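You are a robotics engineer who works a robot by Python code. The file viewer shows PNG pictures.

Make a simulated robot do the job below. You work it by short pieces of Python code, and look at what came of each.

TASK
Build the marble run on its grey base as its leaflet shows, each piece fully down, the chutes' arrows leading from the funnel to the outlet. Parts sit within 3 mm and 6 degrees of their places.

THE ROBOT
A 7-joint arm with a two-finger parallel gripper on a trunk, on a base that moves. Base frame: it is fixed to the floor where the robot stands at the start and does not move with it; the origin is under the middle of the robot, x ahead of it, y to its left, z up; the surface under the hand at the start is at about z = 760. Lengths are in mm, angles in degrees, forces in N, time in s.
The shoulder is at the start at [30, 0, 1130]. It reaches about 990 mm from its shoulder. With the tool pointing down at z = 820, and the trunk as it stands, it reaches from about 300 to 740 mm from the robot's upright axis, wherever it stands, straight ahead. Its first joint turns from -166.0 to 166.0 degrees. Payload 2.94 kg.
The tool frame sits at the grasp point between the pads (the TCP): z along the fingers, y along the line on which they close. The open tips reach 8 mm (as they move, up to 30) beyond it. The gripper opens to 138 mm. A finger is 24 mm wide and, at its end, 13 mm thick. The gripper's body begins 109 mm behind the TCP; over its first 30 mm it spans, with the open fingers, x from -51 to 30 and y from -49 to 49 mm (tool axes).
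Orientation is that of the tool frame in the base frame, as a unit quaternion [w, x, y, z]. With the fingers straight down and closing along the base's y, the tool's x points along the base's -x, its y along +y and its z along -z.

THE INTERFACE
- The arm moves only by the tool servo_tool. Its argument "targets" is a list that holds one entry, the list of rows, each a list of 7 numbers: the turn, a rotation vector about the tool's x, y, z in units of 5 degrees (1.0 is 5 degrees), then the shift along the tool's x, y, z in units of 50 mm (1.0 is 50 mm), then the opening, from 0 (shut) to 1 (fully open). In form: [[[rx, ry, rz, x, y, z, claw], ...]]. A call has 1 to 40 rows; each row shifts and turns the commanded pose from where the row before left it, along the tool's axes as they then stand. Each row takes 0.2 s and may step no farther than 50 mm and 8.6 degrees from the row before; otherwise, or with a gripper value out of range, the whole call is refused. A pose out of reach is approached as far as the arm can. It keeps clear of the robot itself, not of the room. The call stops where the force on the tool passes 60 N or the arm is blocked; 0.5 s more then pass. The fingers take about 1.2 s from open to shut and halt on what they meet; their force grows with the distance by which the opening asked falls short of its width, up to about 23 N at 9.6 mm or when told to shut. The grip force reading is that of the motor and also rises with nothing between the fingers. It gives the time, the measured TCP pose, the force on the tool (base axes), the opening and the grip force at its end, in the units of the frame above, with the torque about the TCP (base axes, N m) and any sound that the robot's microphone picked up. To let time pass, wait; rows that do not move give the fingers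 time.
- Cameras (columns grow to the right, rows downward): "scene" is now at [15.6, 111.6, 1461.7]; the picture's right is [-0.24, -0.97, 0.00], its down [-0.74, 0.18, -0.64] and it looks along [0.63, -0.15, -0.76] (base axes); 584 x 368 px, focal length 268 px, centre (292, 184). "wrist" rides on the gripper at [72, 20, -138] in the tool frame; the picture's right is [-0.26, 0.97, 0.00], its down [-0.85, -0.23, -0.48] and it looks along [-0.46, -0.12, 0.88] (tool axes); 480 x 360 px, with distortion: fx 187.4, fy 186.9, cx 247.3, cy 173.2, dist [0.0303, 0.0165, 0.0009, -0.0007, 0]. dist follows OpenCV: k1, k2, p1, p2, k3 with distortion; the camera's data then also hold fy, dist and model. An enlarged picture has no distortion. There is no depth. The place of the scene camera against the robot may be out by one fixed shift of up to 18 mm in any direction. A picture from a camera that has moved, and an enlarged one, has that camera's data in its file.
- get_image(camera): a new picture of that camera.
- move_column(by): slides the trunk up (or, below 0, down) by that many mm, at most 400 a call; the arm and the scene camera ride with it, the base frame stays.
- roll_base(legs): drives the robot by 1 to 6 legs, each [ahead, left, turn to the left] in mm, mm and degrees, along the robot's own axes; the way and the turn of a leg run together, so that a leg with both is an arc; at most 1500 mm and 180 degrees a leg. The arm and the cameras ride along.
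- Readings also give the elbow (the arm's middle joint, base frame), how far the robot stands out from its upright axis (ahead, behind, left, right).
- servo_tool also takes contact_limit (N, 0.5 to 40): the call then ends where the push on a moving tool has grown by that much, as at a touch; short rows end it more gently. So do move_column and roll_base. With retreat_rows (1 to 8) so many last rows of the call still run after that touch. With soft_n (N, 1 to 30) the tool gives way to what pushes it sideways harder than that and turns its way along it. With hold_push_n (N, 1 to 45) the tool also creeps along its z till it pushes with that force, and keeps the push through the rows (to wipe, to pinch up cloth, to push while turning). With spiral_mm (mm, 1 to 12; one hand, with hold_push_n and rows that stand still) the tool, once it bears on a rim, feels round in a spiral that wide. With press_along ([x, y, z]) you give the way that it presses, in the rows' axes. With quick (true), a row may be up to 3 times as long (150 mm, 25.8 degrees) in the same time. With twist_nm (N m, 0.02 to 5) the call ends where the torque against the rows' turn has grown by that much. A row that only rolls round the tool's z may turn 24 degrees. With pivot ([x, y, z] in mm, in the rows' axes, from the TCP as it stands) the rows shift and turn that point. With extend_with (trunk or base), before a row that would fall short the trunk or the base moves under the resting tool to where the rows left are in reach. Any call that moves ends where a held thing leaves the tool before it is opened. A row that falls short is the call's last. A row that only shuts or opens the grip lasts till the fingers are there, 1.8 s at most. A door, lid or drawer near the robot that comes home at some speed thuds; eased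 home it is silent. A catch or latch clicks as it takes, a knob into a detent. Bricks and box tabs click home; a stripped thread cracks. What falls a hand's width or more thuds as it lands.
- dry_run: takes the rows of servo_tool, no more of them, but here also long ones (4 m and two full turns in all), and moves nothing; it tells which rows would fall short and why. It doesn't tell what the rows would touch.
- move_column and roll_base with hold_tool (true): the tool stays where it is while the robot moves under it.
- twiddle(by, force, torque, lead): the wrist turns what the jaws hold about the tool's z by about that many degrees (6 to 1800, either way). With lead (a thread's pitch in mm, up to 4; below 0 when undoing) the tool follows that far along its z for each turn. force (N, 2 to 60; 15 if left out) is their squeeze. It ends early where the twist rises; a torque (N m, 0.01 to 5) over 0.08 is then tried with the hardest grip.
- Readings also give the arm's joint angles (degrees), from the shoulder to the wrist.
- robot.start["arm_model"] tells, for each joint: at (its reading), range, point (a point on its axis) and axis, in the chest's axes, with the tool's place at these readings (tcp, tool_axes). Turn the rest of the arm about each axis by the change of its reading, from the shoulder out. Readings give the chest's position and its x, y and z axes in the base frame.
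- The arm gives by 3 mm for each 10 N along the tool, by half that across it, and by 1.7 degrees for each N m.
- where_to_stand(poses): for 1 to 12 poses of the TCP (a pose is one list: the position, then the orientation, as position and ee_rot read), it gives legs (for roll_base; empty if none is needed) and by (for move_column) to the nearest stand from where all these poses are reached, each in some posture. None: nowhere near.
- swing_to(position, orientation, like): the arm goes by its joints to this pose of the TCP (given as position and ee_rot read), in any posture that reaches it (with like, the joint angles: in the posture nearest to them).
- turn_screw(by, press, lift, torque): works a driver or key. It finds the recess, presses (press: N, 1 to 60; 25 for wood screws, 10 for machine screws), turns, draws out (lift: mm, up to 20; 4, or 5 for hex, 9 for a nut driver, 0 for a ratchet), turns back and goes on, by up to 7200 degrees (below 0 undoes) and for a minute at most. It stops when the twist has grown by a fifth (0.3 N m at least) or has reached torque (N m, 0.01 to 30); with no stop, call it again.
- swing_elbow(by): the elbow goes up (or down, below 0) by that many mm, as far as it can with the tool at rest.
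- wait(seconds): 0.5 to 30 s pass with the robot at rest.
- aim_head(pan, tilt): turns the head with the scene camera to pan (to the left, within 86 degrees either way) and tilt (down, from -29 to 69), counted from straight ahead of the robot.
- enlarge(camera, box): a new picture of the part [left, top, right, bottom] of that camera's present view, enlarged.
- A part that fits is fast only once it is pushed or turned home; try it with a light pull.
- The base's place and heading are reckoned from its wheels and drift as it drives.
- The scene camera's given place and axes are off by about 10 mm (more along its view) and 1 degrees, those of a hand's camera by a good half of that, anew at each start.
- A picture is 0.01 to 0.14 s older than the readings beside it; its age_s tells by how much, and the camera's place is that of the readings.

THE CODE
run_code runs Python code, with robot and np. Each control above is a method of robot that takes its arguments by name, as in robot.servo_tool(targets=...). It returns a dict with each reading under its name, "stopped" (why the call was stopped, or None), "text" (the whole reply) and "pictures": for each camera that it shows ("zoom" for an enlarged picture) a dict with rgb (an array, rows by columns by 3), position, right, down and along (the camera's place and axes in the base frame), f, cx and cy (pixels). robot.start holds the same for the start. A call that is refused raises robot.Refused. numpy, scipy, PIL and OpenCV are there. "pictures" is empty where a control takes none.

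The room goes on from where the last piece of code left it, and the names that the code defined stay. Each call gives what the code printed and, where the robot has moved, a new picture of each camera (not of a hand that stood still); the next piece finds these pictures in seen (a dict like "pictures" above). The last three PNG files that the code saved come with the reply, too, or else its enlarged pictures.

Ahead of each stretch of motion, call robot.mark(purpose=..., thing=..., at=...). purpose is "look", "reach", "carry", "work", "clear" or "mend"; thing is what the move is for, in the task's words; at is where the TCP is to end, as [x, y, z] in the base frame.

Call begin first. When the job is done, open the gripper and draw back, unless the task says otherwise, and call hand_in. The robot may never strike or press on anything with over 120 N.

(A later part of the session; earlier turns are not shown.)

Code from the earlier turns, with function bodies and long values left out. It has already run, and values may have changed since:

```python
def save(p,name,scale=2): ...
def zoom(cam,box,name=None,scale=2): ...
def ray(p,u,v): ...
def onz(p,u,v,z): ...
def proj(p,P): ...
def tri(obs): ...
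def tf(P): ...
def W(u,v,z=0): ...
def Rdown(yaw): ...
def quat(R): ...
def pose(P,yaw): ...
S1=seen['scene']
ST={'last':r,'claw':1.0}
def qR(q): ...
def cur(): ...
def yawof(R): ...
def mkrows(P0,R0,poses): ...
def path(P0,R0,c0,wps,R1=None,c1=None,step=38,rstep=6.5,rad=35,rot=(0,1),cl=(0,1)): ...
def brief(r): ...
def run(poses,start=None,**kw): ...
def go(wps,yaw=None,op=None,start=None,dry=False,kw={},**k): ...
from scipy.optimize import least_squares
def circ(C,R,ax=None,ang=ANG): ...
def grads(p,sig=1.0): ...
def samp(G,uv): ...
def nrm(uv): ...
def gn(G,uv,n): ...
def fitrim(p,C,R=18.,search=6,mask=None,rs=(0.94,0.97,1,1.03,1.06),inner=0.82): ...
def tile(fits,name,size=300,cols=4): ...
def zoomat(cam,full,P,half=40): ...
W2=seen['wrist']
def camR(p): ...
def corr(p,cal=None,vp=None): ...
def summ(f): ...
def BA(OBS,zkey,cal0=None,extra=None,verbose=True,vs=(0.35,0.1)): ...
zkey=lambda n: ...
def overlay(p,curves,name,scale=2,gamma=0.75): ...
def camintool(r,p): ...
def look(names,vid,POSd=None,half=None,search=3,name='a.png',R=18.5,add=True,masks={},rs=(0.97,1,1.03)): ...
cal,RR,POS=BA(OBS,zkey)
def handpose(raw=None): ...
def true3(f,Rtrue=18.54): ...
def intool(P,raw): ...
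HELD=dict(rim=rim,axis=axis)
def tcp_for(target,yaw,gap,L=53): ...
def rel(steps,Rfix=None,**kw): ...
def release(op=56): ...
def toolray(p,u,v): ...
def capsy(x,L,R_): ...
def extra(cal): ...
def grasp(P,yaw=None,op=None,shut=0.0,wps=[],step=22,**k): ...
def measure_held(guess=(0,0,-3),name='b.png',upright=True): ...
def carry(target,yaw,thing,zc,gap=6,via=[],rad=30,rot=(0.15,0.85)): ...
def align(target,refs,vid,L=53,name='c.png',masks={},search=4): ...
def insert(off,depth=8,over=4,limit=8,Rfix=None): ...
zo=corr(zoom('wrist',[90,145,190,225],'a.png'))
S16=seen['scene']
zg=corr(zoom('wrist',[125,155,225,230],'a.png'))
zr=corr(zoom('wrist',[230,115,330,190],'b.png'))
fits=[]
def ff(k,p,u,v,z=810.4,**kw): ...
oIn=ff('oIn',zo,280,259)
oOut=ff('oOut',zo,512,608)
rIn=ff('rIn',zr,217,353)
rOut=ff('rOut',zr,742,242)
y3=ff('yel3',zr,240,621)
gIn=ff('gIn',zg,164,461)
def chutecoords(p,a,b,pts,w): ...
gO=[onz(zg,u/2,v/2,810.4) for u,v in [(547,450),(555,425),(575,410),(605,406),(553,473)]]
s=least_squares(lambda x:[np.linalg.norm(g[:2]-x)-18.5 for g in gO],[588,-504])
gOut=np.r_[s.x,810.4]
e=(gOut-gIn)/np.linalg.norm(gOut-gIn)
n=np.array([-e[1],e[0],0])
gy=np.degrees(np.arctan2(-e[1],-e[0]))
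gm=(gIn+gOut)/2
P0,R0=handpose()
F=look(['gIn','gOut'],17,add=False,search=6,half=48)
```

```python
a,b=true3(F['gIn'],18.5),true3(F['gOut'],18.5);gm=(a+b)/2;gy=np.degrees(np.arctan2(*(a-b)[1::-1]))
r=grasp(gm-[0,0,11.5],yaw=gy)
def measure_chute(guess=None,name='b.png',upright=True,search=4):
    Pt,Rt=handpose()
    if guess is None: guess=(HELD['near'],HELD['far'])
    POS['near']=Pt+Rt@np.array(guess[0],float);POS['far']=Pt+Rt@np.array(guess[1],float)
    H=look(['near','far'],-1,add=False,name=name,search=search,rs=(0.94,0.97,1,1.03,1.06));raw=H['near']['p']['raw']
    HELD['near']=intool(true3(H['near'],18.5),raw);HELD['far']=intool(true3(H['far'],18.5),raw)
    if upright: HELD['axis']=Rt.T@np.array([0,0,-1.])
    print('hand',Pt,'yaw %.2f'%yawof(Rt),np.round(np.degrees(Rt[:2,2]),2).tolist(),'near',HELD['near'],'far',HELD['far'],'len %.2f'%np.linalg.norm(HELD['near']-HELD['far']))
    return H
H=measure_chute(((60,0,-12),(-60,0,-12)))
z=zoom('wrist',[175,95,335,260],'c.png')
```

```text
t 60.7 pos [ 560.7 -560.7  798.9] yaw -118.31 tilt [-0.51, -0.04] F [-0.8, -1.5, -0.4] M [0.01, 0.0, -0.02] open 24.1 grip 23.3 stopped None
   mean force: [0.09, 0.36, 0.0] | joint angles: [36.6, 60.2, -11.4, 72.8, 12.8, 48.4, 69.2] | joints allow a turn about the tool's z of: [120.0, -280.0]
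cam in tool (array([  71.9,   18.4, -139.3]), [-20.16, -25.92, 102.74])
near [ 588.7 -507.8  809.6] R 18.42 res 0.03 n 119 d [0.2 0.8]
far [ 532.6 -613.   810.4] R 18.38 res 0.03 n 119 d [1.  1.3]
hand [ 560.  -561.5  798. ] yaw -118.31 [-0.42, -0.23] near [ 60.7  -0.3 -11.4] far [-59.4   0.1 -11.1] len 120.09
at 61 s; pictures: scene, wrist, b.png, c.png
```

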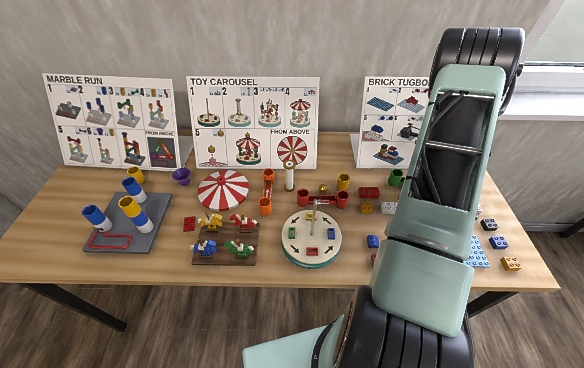

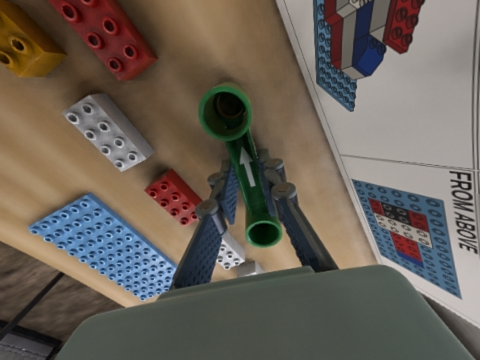

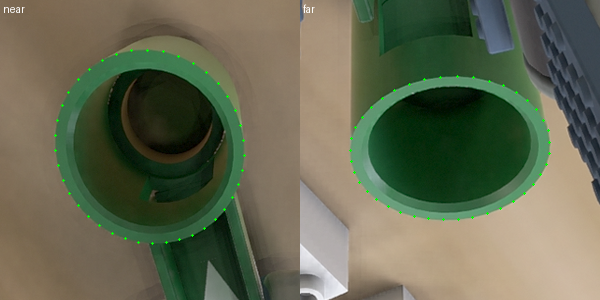

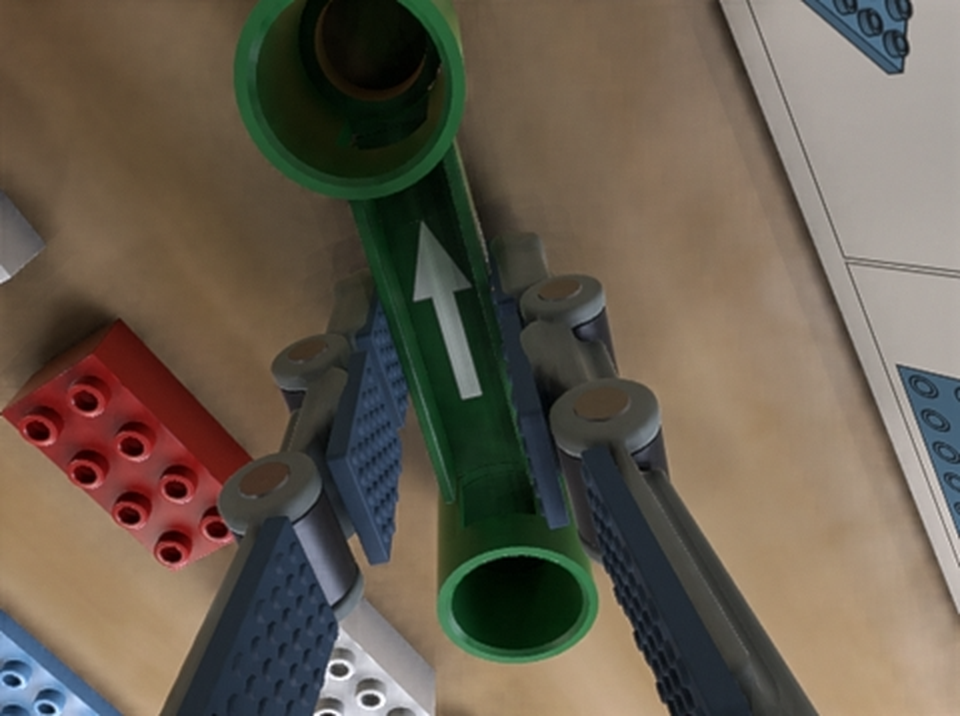

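```python
robot.mark(purpose='carry',thing='green chute',at=[640,342,888])
P0,R0=handpose()
r=go([[P0[0],P0[1],900],[545,-440,1030],[544,-37,1030]],yaw=-46,rot=(0.15,0.95),start=(P0,R0),rad=50)
H=measure_chute(upright=False)
r=robot.roll_base(legs=[[81,284,0]]);ST['last']=r;print(r['text'])
```

```text
t 65.2 pos [ 538.9  -36.4 1033.5] yaw -45.80 tilt [0.15, 0.06] F [0.3, -0.5, -0.9] M [-0.02, -0.01, 0.03] open 24.1 grip 22.9 stopped None
   joint angles: [-4.3, 17.1, 11.1, 105.9, -3.9, 57.3, 64.7] | joints allow a turn about the tool's z of: [110.0, -280.0]
cam in tool (array([  72.7,   19.5, -137.7]), [-19.94, -26.1, 102.8])
near [ 496.6    7.2 1042.3] R 18.51 res 0.03 n 119 d [0. 0.]
far [ 580.4  -78.8 1042.3] R 18.43 res 0.04 n 118 d [-0. -0.]
hand [ 539.1  -36.2 1031. ] yaw -45.92 [0.17, -0.02] near [ 60.8  -0.3 -11.5] far [-59.9  -0.  -10.6] len 120.67
time_s: 68.1
position: [609.0, 254.1, 1032.6]
ee_rot: [0.002, 0.387, 0.922, 0.0]
wrist_force: [0.0, 1.0, -1.0]
moment: [-0.05, -0.03, 0.0]
opening: 24.1
grip_force: 22.5
joint angles: [-4.2, 17.0, 11.1, 105.9, -3.9, 57.3, 64.7]
elbow: [310.5, 154.0, 1464.3]
trunk travel left (down, up): [-350.0, 104.0]
robot x, y, heading: [146.1, 127.1, 2.1]
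stands out: [523.0, 283.0, 283.0, 283.0]
chest position: [147.0, 130.0, 1130.1]
chest axes: [[0.9992, 0.0391, -0.0003], [-0.0391, 0.9992, -0.0007], [0.0002, 0.0007, 1.0]]
head pan, tilt: [-13.8, 49.9]
at 68 s; pictures: scene, wrist, b.png
```

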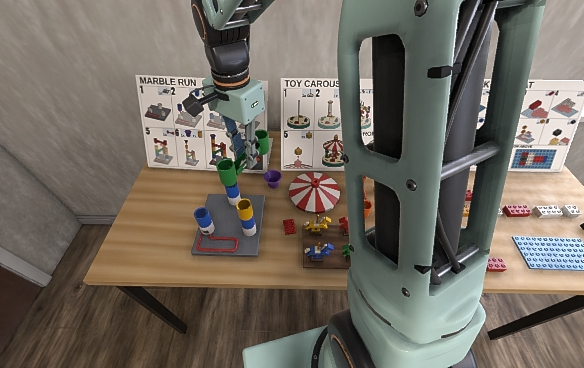

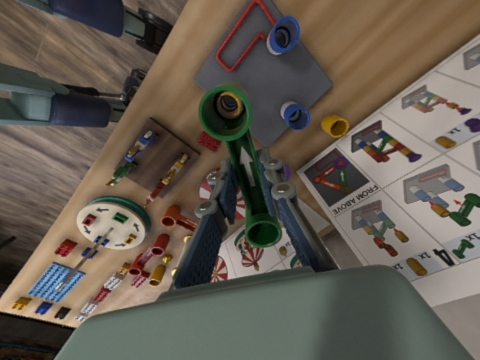

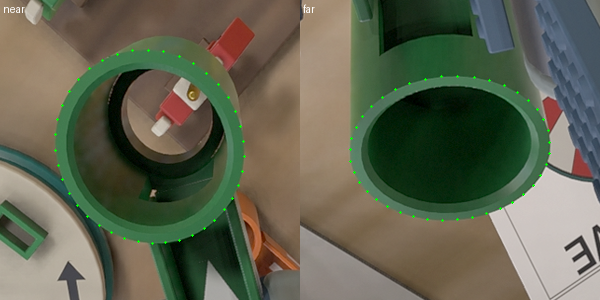

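```python
OLD={k:v.copy() for k,v in POS.items()}
F=look(['A1','C1','yel1'],18,add=False,search=12)
print({k:true3(F[k],18.42)-POS[k] for k in F})
def rigid(src,dst):
    src=np.array(src)[:,:2];dst=np.array(dst)[:,:2];ms,md=src.mean(0),dst.mean(0);a=src-ms;b=dst-md
    t=np.arctan2(np.sum(a[:,0]*b[:,1]-a[:,1]*b[:,0]),np.sum(a*b));M=np.array([[np.cos(t),-np.sin(t)],[np.sin(t),np.cos(t)]])
    print('rot %.2f'%np.degrees(t),'shift',md-ms,'res',np.round(a@M.T-b,2).tolist())
    return lambda P:np.r_[M@(np.asarray(P)[:2]-ms)+md,P[2]]
Tf=rigid([OLD[k] for k in F],[F[k]['C'] for k in F])
H=measure_chute(upright=False)
```

```text
cam in tool (array([  70.9,   18.6, -138. ]), [-19.84, -26.05, 102.75])
A1 [594.2 390.9 855.3] R 18.41 res 0.05 n 117 d [-3.1  6.9]
C1 [679.5 307.9 855.3] R 18.40 res 0.04 n 119 d [-3.2  8.1]
yel1 [773.9 328.7 810.4] R 18.45 res 0.06 n 116 d [-3.3  9.2]
{'A1': array([-3.1,  6.9, -0.1]), 'C1': array([-3.1,  8.1, -0.3]), 'yel1': array([-3.6,  9.2,  0.6])}
rot 0.58 shift [-3.2  8.1] res [[-0.59, 0.29], [0.37, -0.07], [0.22, -0.22]]
cam in tool (array([  70.9,   18.6, -138. ]), [-19.84, -26.05, 102.75])
near [ 567.   295.7 1041.6] R 18.50 res 0.03 n 120 d [0. 0.]
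far [ 651.6  209.7 1041.2] R 18.55 res 0.04 n 116 d [-0.  -0.1]
hand [ 609.7  252.5 1030.3] yaw -45.61 [0.14, -0.13] near [ 60.7  -0.3 -11.5] far [-59.6  -0.  -10.9] len 120.32
at 68 s; pictures: a.png, b.png
```

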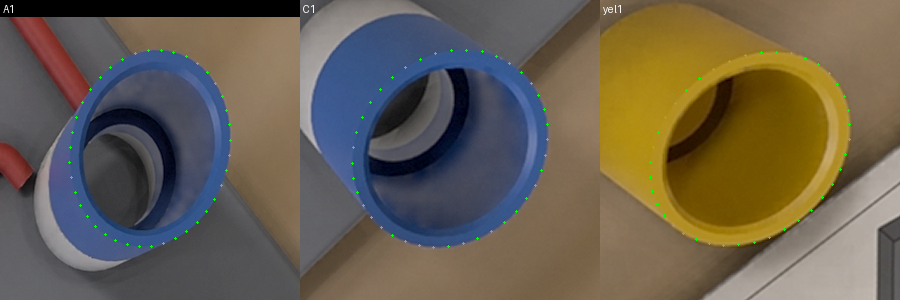

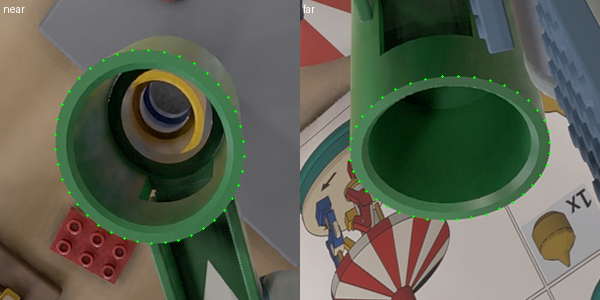

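```python
for k in ('A','B','C','B1','B2','yel1','A1','C1'): POS[k]=Tf(OLD[k])
for k in F: POS[k]=F[k]['C'].copy()
def chute_pose(tn,tfar,gap,L=53):
    ax=HELD['axis']/np.linalg.norm(HELD['axis']);n=HELD['near']+L*ax;f=HELD['far']+L*ax
    e=(n-f);e=e-(e@ax)*ax;e/=np.linalg.norm(e);Mt=np.stack([e,np.cross(ax,e),ax],1)
    ew=np.r_[(tn-tfar)[:2],0];ew/=np.linalg.norm(ew);aw=np.array([0,0,-1.]);Mw=np.stack([ew,np.cross(aw,ew),aw],1)
    R=Mw@Mt.T;return (tn+tfar)/2+[0,0,gap]-R@((n+f)/2),R
def goR(wps,R1,op=None,**k):
    P0,R0=handpose();ps=path(P0,R0,ST['claw'],wps,R1,None if op is None else op/138.,**k);return run(ps,(P0,R0))
T,R=chute_pose(POS['A1'],POS['C1'],8);print(T,yawof(R),np.degrees(R[:2,2]))
robot.mark(purpose='carry',thing='green chute',at=list(map(float,T-[0,0,16])))
r=goR([[T[0],T[1],965],T],R,rad=30,step=32,rot=(0,0.6))
H=measure_chute(upright=False)
```

```text
[637.4 349.  905.1] -44.33207710557778 [ 0.1 -0.5]
t 70.0 pos [637.4 349.5 907.7] yaw -44.30 tilt [0.08, -0.4] F [-0.2, 0.2, -0.8] M [0.0, -0.01, 0.02] open 24.1 grip 23.0 stopped None
   joint angles: [-15.7, 36.2, 10.2, 99.1, -8.9, 45.5, 76.7] | joints allow a turn about the tool's z of: [150.0, -290.0]
cam in tool (array([  74.2,   19.7, -139.1]), [-19.88, -25.91, 102.79])
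near [593.1 393.6 917.6] R 18.52 res 0.05 n 117 d [-0.  0.]
far [679.3 309.6 917.6] R 18.52 res 0.03 n 118 d [-0. -0.]
hand [636.7 351.3 906.4] yaw -44.37 [0.06, -0.32] near [ 60.8  -0.2 -11.6] far [-59.5  -0.  -11.1] len 120.27
at 70 s; pictures: scene, wrist, b.png
```

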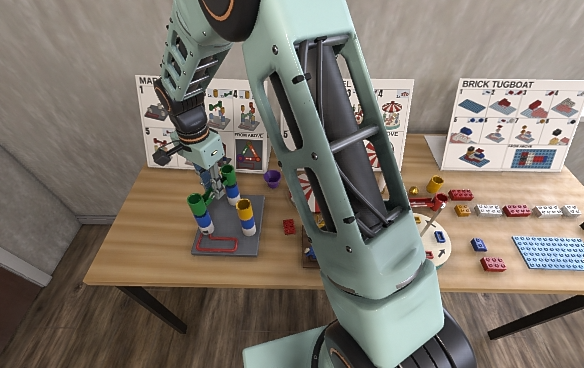

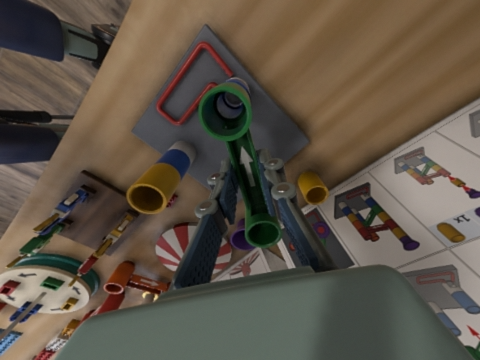

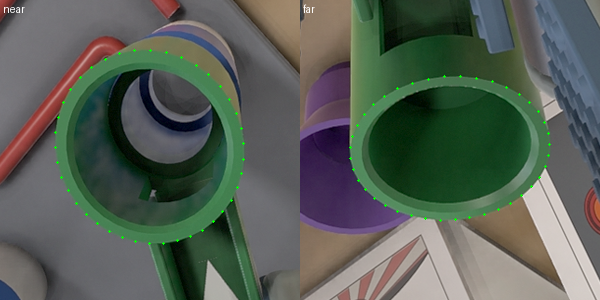

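```python
T2=rigid([[598.1,384.2,0],[682.1,300.0,0]],[POS['A1'],POS['C1']]);POS['B2']=T2(np.array([567.3,269.1,900.3]))
def align_chute(kn,kf,refs,vid,L=53,search=4,use_rot=True):
    F=look(refs,vid,add=False,search=search);Pt,Rt=handpose()
    cur3=[true3(F[k],18.48) for k in refs];d=np.array([c-POS[k] for c,k in zip(cur3,refs)]);print('ref offsets',d)
    if len(refs)>1 and use_rot:
        Tq=rigid([POS[k] for k in refs],[F[k]['C'] for k in refs])
    else:
        dd=np.mean([F[k]['C']-POS[k] for k in refs],0);Tq=lambda P:P+dd
    tn,tfar=Tq(POS[kn]),Tq(POS[kf]);ax=Rt@HELD['axis']
    n=Pt+Rt@HELD['near'];f=Pt+Rt@HELD['far']
    on,of=tn-(n+L*ax),tfar-(f+L*ax)
    dy=np.degrees(np.arctan2(*(tn-tfar)[1::-1])-np.arctan2(*(n-f)[1::-1]))
    print('near off',on,'far off',of,'dyaw %.2f'%dy,'tilt',np.round(np.degrees(ax[:2]),2).tolist())
    z=corr(zoomat('wrist',ST['full'],tn+[0,0,20],half=40));ST['z']=z
    overlay(z,[circ(tn,18.5)[::2],circ(n+45*ax,18.5)[::2],circ(n,18.5)[::2]],'b.png')
    z=corr(zoomat('wrist',ST['full'],tfar+[0,0,20],half=40));ST['z2']=z
    overlay(z,[circ(tfar,18.5)[::2],circ(f+45*ax,18.5)[::2],circ(f,18.5)[::2]],'c.png')
    return (on+of)/2,dy
off,dy=align_chute('A1','C1',['B2','yel1'],19)
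s=zoom('scene',[175,160,265,235])
```

```text
rot 0.85 shift [-3.2  7.3] res [[0.04, -0.04], [-0.04, 0.04]]
cam in tool (array([  74.2,   19.7, -139.1]), [-19.88, -25.91, 102.79])
B2 [564.4 278.3 900.3] R 18.54 res 0.03 n 117 d [-0.8  3. ]
yel1 [774.2 332.2 810.4] R 18.48 res 0.06 n 115 d [0.3 3.5]
ref offsets [[-0.7  3.5  0.5]
 [ 0.3  3.5  0.1]]
rot 0.06 shift [-0.2  3.2] res [[0.57, 0.15], [-0.57, -0.15]]
near off [ 0.8  0.3 -9.5] far off [ 0.1  1.3 -9.5] dyaw 0.12 tilt [-0.04, 0.15]
at 70 s; pictures: a.png, b.png, c.png
```

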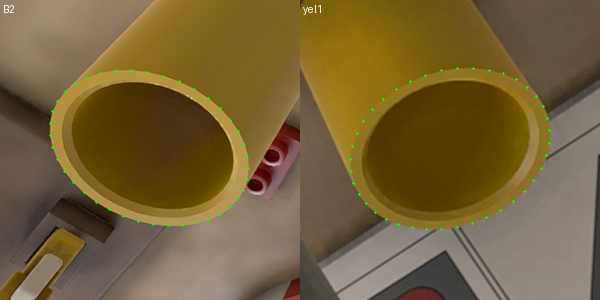

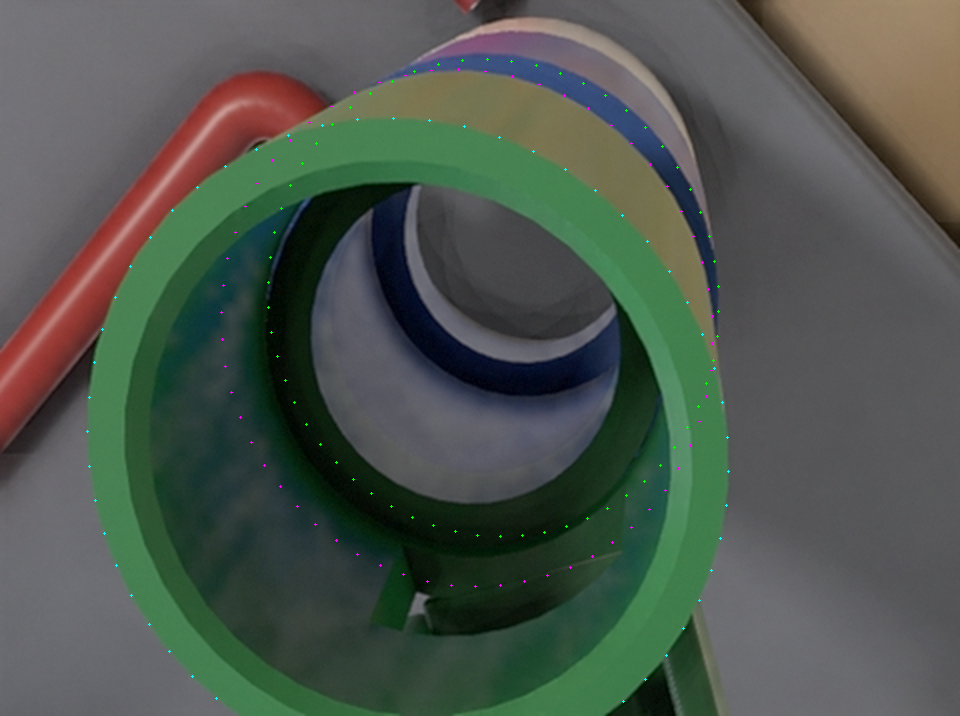

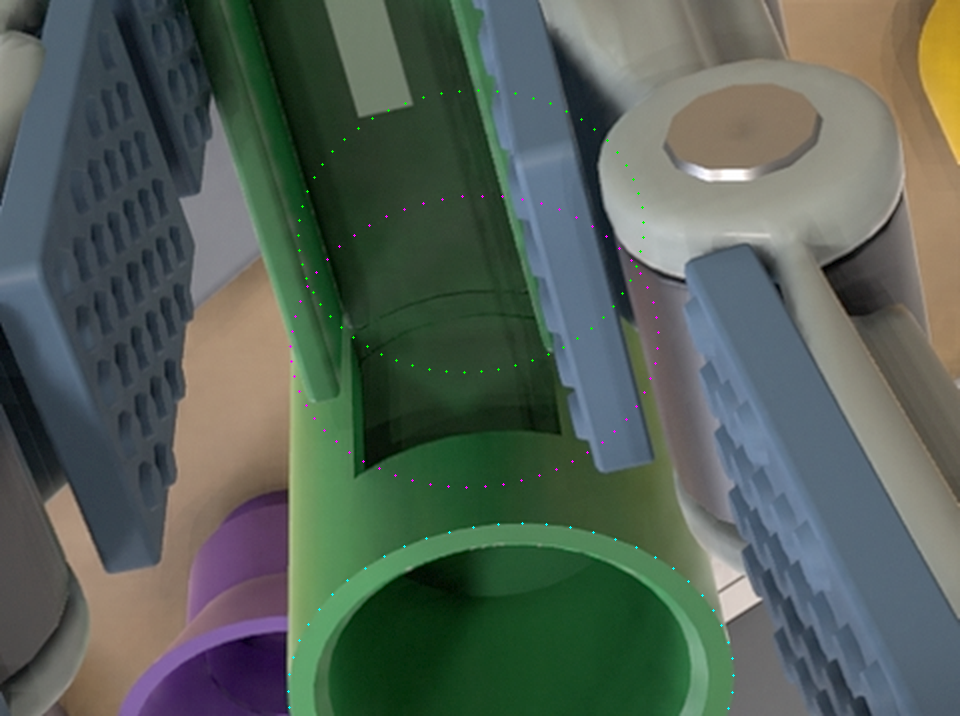

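```python
r=insert([0.0,0.8,-9.5])
F=look(['B2','yel1'],20,add=False);H=measure_chute(upright=False)
print({k:true3(F[k],18.5) for k in F},{k:true3(H[k],18.5) for k in H})
s=zoom('scene',[175,160,265,235],'c.png')
```

```text
t 72.5 pos [635.3 349.6 890. ] yaw -44.30 tilt [0.08, -0.4] F [0.1, 0.7, 0.0] M [-0.05, -0.02, 0.0] open 24.1 grip 22.9 stopped stopped in row 9: the force on the tool changed by as much as was asked; the commanded pose now lies on the row's line, as far along as the tool got
   joint angles: [-16.2, 37.9, 9.7, 99.4, -9.1, 43.5, 77.0] | joints allow a turn about the tool's z of: [150.0, -290.0] | stopped in row 9: the force on the tool changed by as much as was asked; the commanded pose now lies on the row's line, as far along as the tool got
went [  0.5   0.2 -17.4] expected 17.5
cam in tool (array([  72.4,   21.8, -139.3]), [-19.84, -26.0, 102.78])
B2 [565.3 277.8 900.3] R 18.56 res 0.03 n 119 d [0.1 2.4]
yel1 [774.9 331.5 810.4] R 18.44 res 0.06 n 115 d [0.9 2.8]
cam in tool (array([  72.4,   21.8, -139.3]), [-19.84, -26.0, 102.78])
near [593.6 394.  900.3] R 18.50 res 0.04 n 120 d [0.  0.1]
far [679.7 309.8 900.3] R 18.54 res 0.03 n 119 d [ 0.  -0.1]
hand [637.2 351.5 889. ] yaw -44.39 [0.02, -0.4] near [ 60.8  -0.1 -11.6] far [-59.2  -0.  -11.3] len 120.08
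{'B2': array([565.4, 278.2, 900.7]), 'yel1': array([775.4, 331.2, 809.8])} {'near': array([593.6, 394. , 900.3]), 'far': array([679.5, 310.1, 900.6])}
at 73 s; pictures: scene, wrist, a.png, b.png, c.png
```

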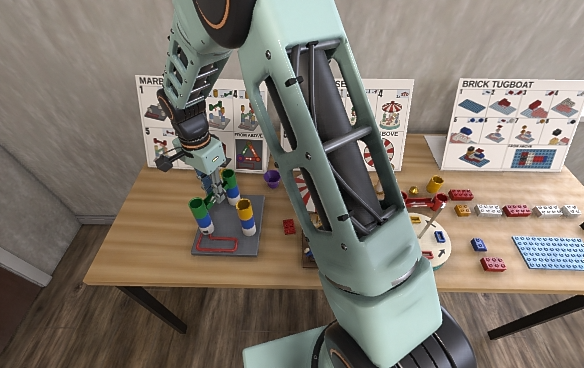

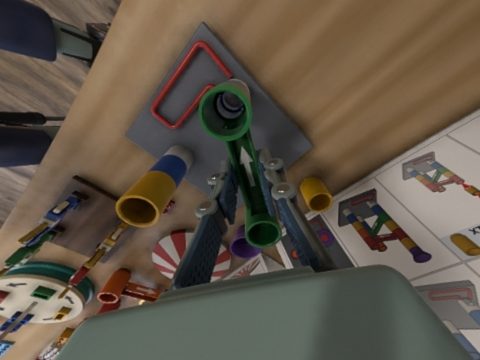

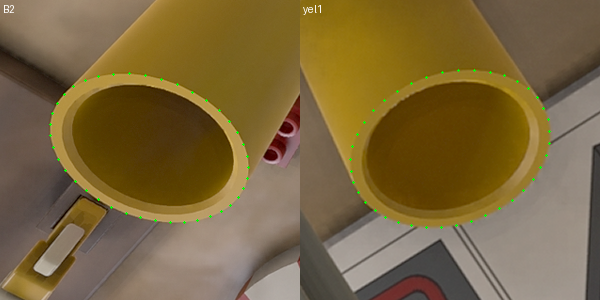

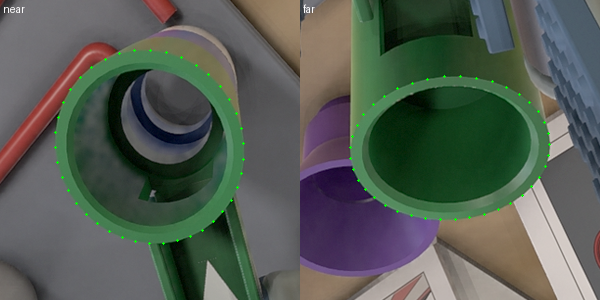

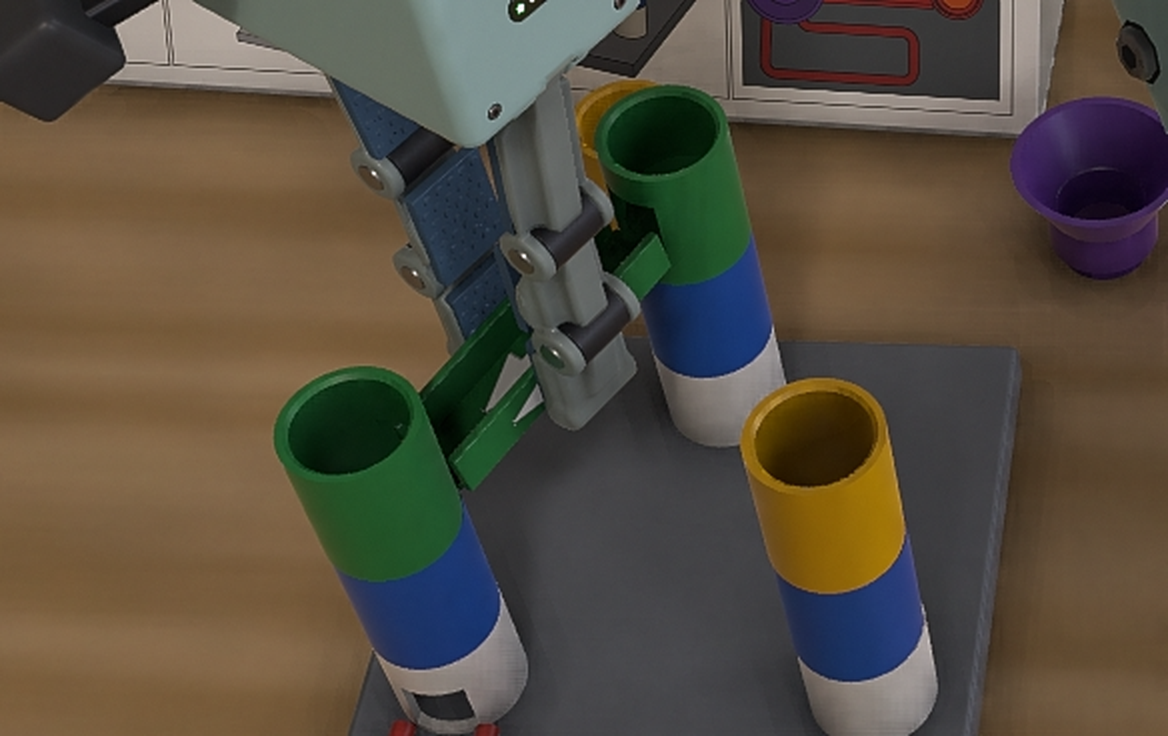

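```python
POS['A2']=true3(H['near'],18.5);POS['C2']=true3(H['far'],18.5);POS['B2']=F['B2']['C'].copy();POS['yel1']=F['yel1']['C'].copy()
POS['A2'][2]=POS['C2'][2]=900.3
Sg=seen['scene']
print('leaflet top right',tf(tri([(S1,347,82),(S16,175,77)])[0]),'bottom right',tf(tri([(S1,338,174),(S16,178,168)])[0]),tf(onz(corr(W2),277,206,758)))
P0,R0=handpose()
robot.mark(purpose='clear',thing='green chute',at=[float(P0[0]),float(P0[1]),955])
release(44)
b=POS['yel1']
robot.mark(purpose='reach',thing='second yellow tube',at=list(map(float,b-[0,0,2])))
P0,R0=handpose()
r=grasp(b-[0,0,2],yaw=-35,op=58,wps=[[P0[0],P0[1],962],[b[0],b[1],955]],step=32,rad=25,rot=(0.25,0.6),cl=(0.2,0.6))
h=measure_held()
```

```text
leaflet top right [ 866.7  367.2 1038.3] bottom right [696.6 381.3 807. ] [744.5 792.4 758. ]
t 73.5 pos [635.3 349.6 890. ] yaw -44.30 tilt [0.08, -0.4] F [0.1, -0.3, 0.0] M [-0.01, 0.02, 0.01] open 43.6 grip 0.0 stopped None
   mean force: [-0.13, -0.15, -0.22] | joint angles: [-16.2, 37.9, 9.7, 99.4, -9.1, 43.5, 77.0] | joints allow a turn about the tool's z of: [150.0, -290.0]
t 77.2 pos [773.7 332.3 807.6] yaw -34.91 tilt [0.29, 0.15] F [0.8, -0.2, -0.4] M [-0.01, 0.01, -0.02] open 36.7 grip 23.0 stopped None
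   mean force: [-0.09, -0.11, -0.12] | joint angles: [-10.8, 62.3, 10.2, 66.1, -11.2, 52.2, 59.7] | joints allow a turn about the tool's z of: [140.0, -250.0]
cam in tool (array([  71.2,   20.1, -139.7]), [-19.81, -25.99, 102.74])
held [775.5 332.4 809.9] R 18.54 res 0.05 n 109 d [0.2 0. ]
hand [775.2 332.4 806.9] yaw -34.97 [0.19, 0.15] rim in tool [ 0.   0.2 -3.3]
at 77 s; pictures: scene, wrist, b.png
```

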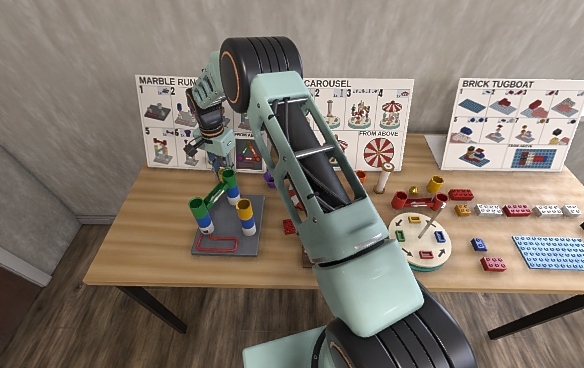

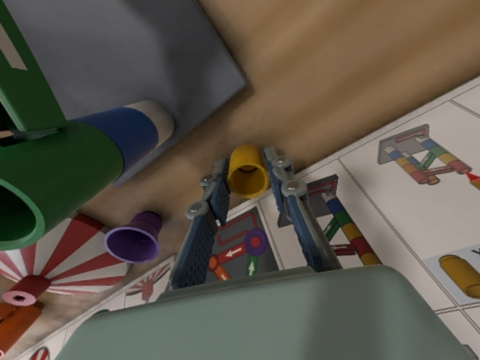

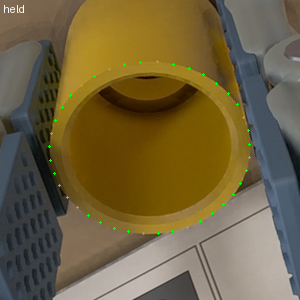

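```python
zf2=corr(zoom('wrist',[90,200,180,275],'d.png'))
r=carry(POS['A2'],-35,'second yellow tube',978,gap=7,rad=22)
off,F=align(POS['A2'],['B2','C2'],21)
```

```text
t 80.0 pos [592.6 393.3 956.7] yaw -35.02 tilt [-0.25, -0.04] F [-0.3, 0.5, 0.7] M [-0.04, 0.05, 0.01] open 36.7 grip 23.0 stopped None
   joint angles: [-19.6, 29.5, 13.3, 101.2, -8.4, 50.5, 73.9] | joints allow a turn about the tool's z of: [150.0, -290.0]
cam in tool (array([  72.4,   19.3, -140.2]), [-19.97, -26.03, 102.7])
B2 [564.  277.  900.3] R 18.50 res 0.06 n 109 d [-1.3 -0.8]
C2 [678.2 308.9 900.3] R 18.51 res 0.06 n 116 d [-1.4 -1.2]
ref offsets [[-1.3 -0.8 -0. ]
 [-1.4 -1.1  0.1]]
cam in tool (array([  72.4,   19.3, -140.2]), [-19.97, -26.03, 102.7])
held [593.2 393.6 960. ] R 18.51 res 0.03 n 117 d [0. 0.]
hand [593.1 393.4 956.7] yaw -35.03 [-0.21, -0.08] rim in tool [ 0.   0.2 -3.4]
offset [-0.6 -0.4 -6.8] tube tilt [-0.41, -0.23]
at 80 s; pictures: scene, wrist, a.png, b.png, c.png
```

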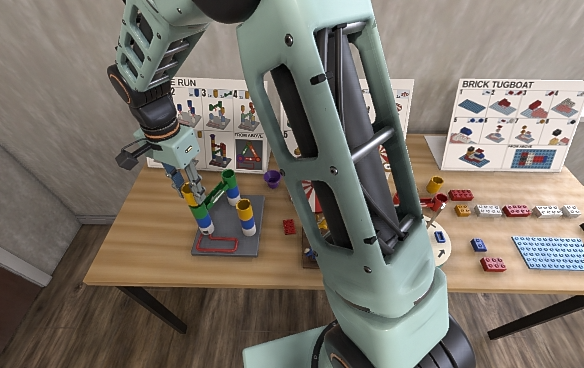

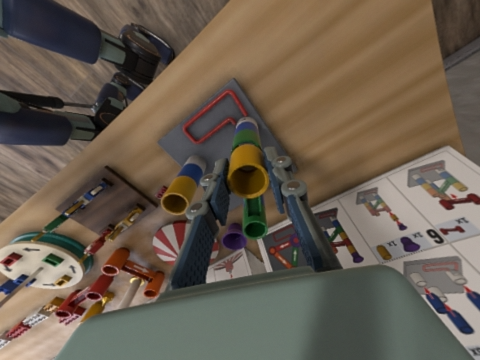

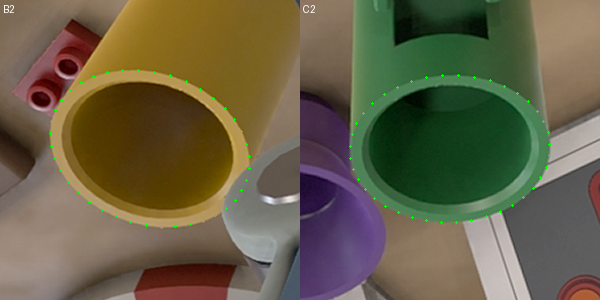

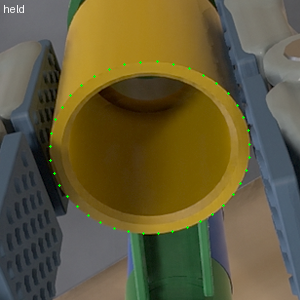

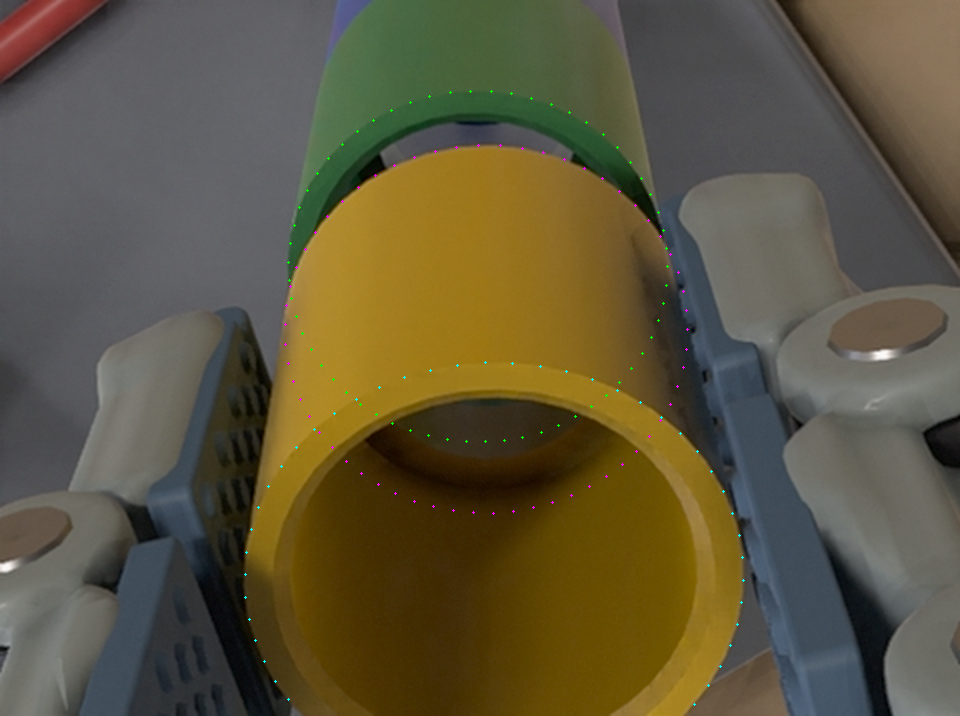

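```python
r=insert([-0.7,-0.5,-6.8])
F=look(['B2','C2'],22,add=False);h=measure_held(guess=HELD['rim'],upright=False)
print([true3(F[k],18.5) for k in F],true3(h,18.5))
z=zoom('wrist',[210,105,290,165],'c.png')
```

```text
t 81.9 pos [591.9 392.1 943.3] yaw -34.91 tilt [0.03, 0.11] F [-0.9, 0.2, 6.0] M [0.0, -0.04, 0.02] open 36.7 grip 22.8 stopped None
   joint angles: [-19.8, 30.7, 13.0, 102.2, -8.8, 48.1, 74.1] | joints allow a turn about the tool's z of: [150.0, -290.0]
went [ -0.9  -1.6 -15. ] expected 14.8
cam in tool (array([  72.1,   19.1, -138.7]), [-19.86, -26.05, 102.82])
B2 [563.7 276.7 900.3] R 18.48 res 0.03 n 110 d [-1.6 -1.1]
C2 [678.2 308.3 900.3] R 18.48 res 0.06 n 115 d [-1.3 -1.7]
cam in tool (array([  72.1,   19.1, -138.7]), [-19.86, -26.05, 102.82])
held [592.3 392.  945.2] R 18.51 res 0.06 n 117 d [-0. -0.]
hand [592.2 391.8 941.7] yaw -35.05 [-0.0, 0.08] rim in tool [ 0.1  0.2 -3.5]
[array([563.8, 276.5, 900.1]), array([678.4, 308.2, 900.1])] [592.2 392.  945.2]
at 82 s; pictures: scene, wrist, a.png, b.png, c.png
```

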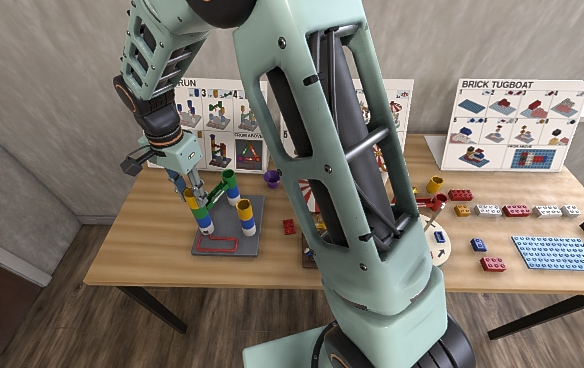

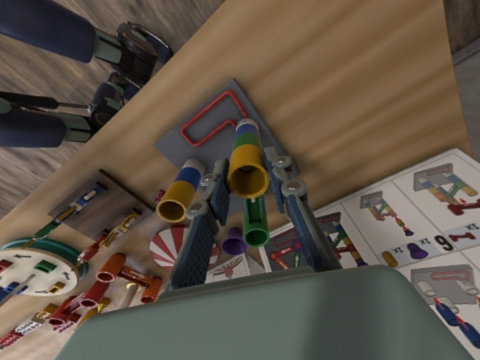

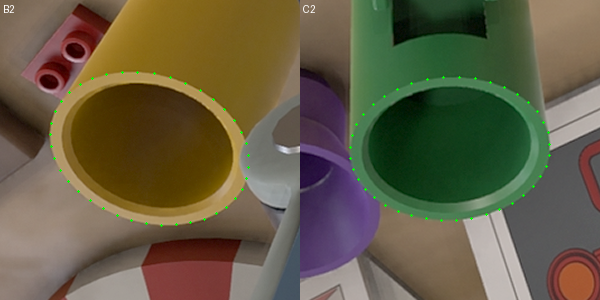

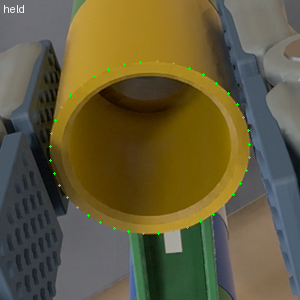

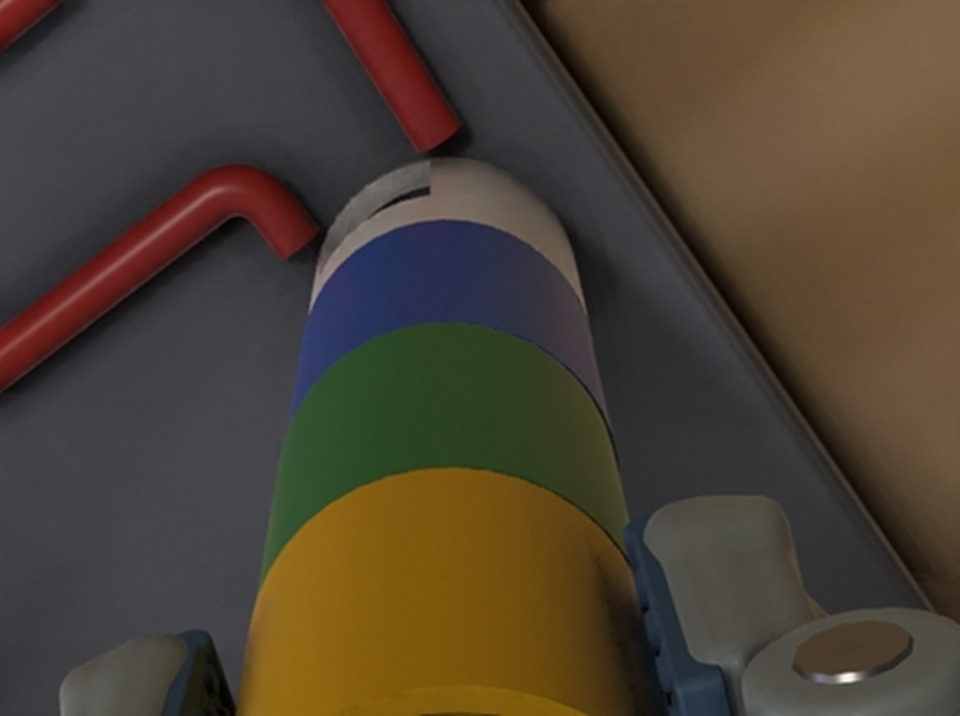

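```python
POS['A3']=true3(h,18.5);POS['A3'][2]=945.3
for k in ('B2','C2'): POS[k]=F[k]['C'].copy()
POS['oIn']=Tf(oIn)+[0,2,0];POS['oOut']=Tf(oOut)+[0,2,0]
om=(POS['oIn']+POS['oOut'])/2;oy=np.degrees(np.arctan2(*(POS['oOut']-POS['oIn'])[1::-1]));print(om,oy)
P0,R0=handpose()
robot.mark(purpose='clear',thing='second yellow tube',at=[float(P0[0]),float(P0[1]),1000])
release(56)
robot.mark(purpose='reach',thing='orange chute',at=[float(om[0]),float(om[1]),798])
P0,R0=handpose()
r=go([[P0[0],P0[1],1005],[600,200,985],[om[0],om[1]+5,925],[om[0],om[1],852]],yaw=oy,op=46,rot=(0.15,0.8),cl=(0.2,0.7),start=(P0,R0),rad=30)
F=look(['oIn','oOut'],23,add=False,search=8,half=48)
print({k:true3(F[k],18.5) for k in F},handpose()[0],yawof(handpose()[1]))
```

```text
[615.8 -79.3 810.4] -14.224626058126608
t 83.3 pos [591.9 392.  943.3] yaw -34.91 tilt [-0.11, 0.03] F [-1.0, -0.6, 0.1] M [0.02, 0.02, -0.02] open 56.1 grip 0.1 stopped None
   mean force: [-0.22, -0.24, 0.09] | joint angles: [-19.8, 30.7, 13.0, 102.1, -8.8, 48.3, 74.0] | joints allow a turn about the tool's z of: [150.0, -290.0]
t 87.3 pos [614.8 -80.3 849.1] yaw -14.01 tilt [0.0, 0.0] F [-0.4, 0.3, 0.5] M [-0.02, -0.03, -0.01] open 46.1 grip 0.1 stopped None
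   joint angles: [32.3, 39.7, 5.7, 104.8, -6.2, 35.8, -6.7] | joints allow a turn about the tool's z of: [230.0, -210.0]
cam in tool (array([  72.1,   19.3, -141.6]), [-19.99, -25.97, 102.76])
oIn [559.9 -66.9 810.4] R 18.58 res 0.03 n 119 d [ 2.5 -2.3]
oOut [676.9 -97.  810.4] R 18.58 res 0.06 n 113 d [ 2.9 -2.9]
{'oIn': array([559.8, -66.7, 811.2]), 'oOut': array([676.3, -96.7, 811.2])} [615.5 -80.  850.4] -14.061115747410497
at 87 s; pictures: scene, wrist, a.png
```

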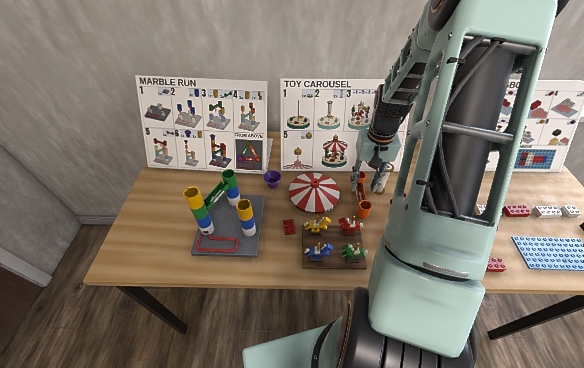

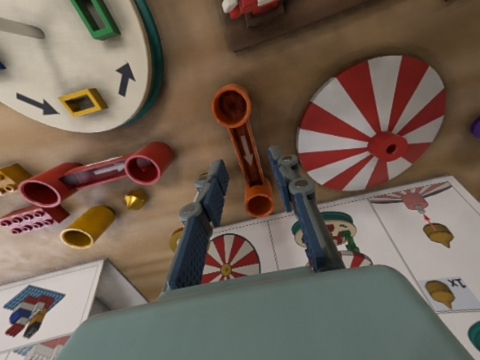

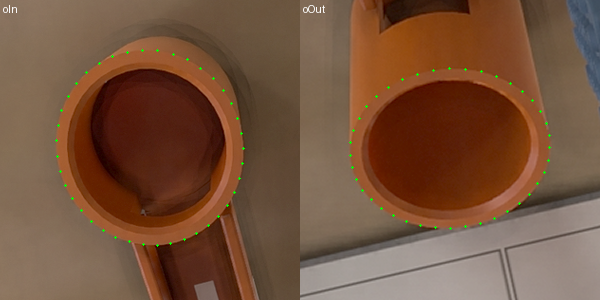

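```python
Fo=F;W23=ST['full']
for k,(u,v) in {'rIn':(40,195),'rOut':(141,170),'yel3':(77,238)}.items(): POS[k]=onz(W23,u,v,810.4)
F=look(['rIn','rOut','yel3'],23,add=False,search=6,half=48)
for k in F: POS[k]=F[k]['C'].copy()
zr2=corr(zoom('wrist',[60,90,220,265],'b.png'))
sp=zoom('scene',[340,120,420,230],'c.png')
```

```text
cam in tool (array([  72.1,   19.3, -141.6]), [-19.99, -25.97, 102.76])
rIn [ 538.1 -301.6  810.4] R 17.49 res 0.10 n 84 d [-0.3  2.4]
rOut [ 569.1 -186.4  810.4] R 18.59 res 0.04 n 119 d [1.4 1. ]
yel3 [ 604.7 -328.9  810.4] R 17.50 res 0.07 n 81 d [ 1.2 -0.2]
at 87 s; pictures: a.png, b.png, c.png
```

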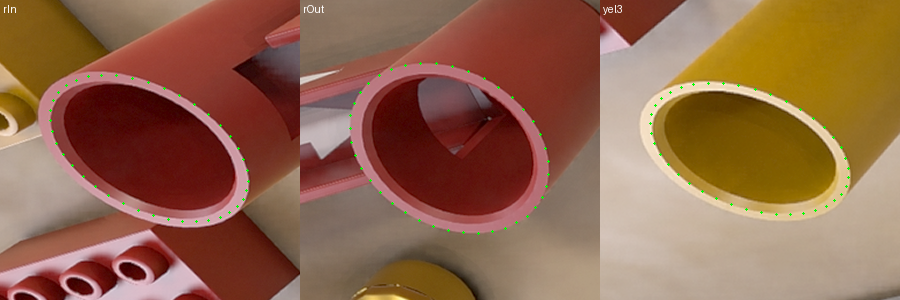

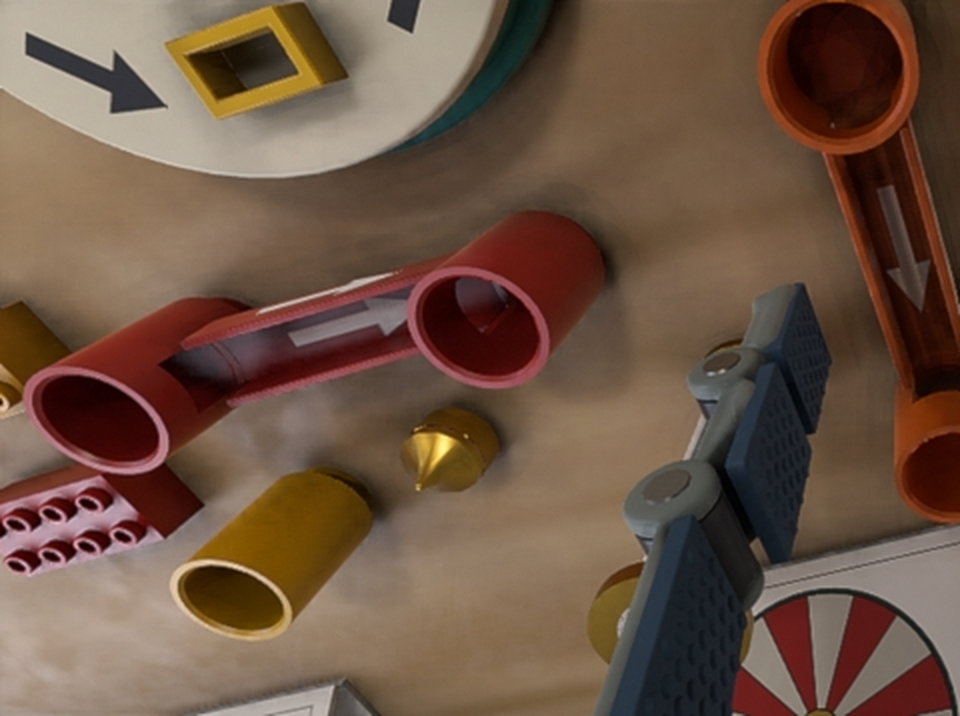

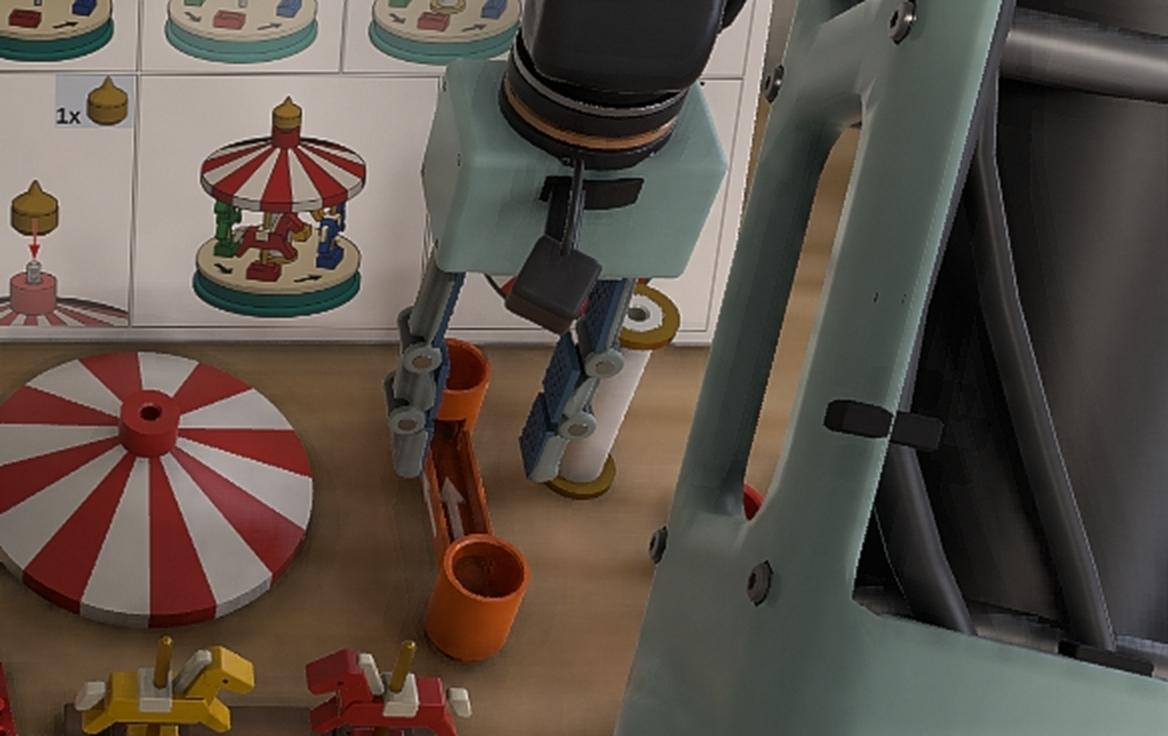

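```python
a,b=true3(Fo['oIn'],18.5),true3(Fo['oOut'],18.5);om=(a+b)/2;oy=np.degrees(np.arctan2(*(b-a)[1::-1]));print(om,oy)
Rg=Rdown(oy)
foot=Tf(onz(zo,362/2,503/2,762))+[2.7,-0.6,0];print('foot',foot,Rg.T@(foot-om))
o,d=ray(zr2,670/2,628/2);t=((foot-o)[:2]@d[:2])/(d[:2]@d[:2]);top=o+t*d;print('top',top,Rg.T@(top-om),np.linalg.norm(onz(zr2,588/2,628/2,top[2])-top))
POS['rIn']=POS['rOut']+(rIn-rOut);POS['yel3']=POS['rOut']+(y3-rOut)
rm=(POS['rIn']+POS['rOut'])/2;ry=np.degrees(np.arctan2(*(POS['rIn']-POS['rOut'])[1::-1]));Rr=Rdown(ry);print('red',rm,ry)
o1=ray(zr2,419/2,490/2)
for z in (785,790,795): print('finial tip',z,Rr.T@(onz(zr2,419/2,490/2,z)-rm))
for z in (762,775): print('finial near edge',z,[Rr.T@(onz(zr2,u/2,v/2,z)-rm) for u,v in ((455,408),(499,445),(404,445),(450,491))])
print('disc edge',[Rr.T@(onz(zr2,u/2,v/2,785)-rm) for u,v in ((150,158),(250,177),(330,170),(400,147))])
print('rod',Rr.T@(np.array([441,-180,945])-rm),'spool',Rr.T@(foot-rm),'yel3',Rr.T@(POS['yel3']-rm))
```

```text
[618.1 -81.7 811.2] -14.424638261141105
foot [ 640.6 -156.6  762. ] [-40.4 -66.9  49.2]
top [ 639.8 -157.2  869.5] [-39.9 -67.7 -58.3] 19.0085959104574
red [ 553.3 -244.2  810.4] -105.24781366110497
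finial tip 785 [-9.  60.5 25.4]
finial tip 790 [-4.2 57.5 20.4]
finial tip 795 [ 0.6 54.4 15.4]
finial near edge 762 [array([ 1.3, 43.9, 48.4]), array([ 8.7, 62.6, 48.4]), array([-25.2,  54. ,  48.4]), array([-19.8,  77.7,  48.4])]
finial near edge 775 [array([12. , 37.7, 35.4]), array([18.9, 55.4, 35.4]), array([-13. ,  47.3,  35.4]), array([-8. , 69.6, 35.4])]
disc edge [array([-18.8, -61. ,  25.4]), array([  4.2, -49.8,  25.4]), array([ 26.7, -46.2,  25.4]), array([ 48.8, -47.2,  25.4])]
rod [  32.4 -125.3 -134.6] spool [107.5  61.1  48.4] yel3 [-68.8  71.3  -0. ]
at 87 s; pictures: none, as the robot has not moved
```

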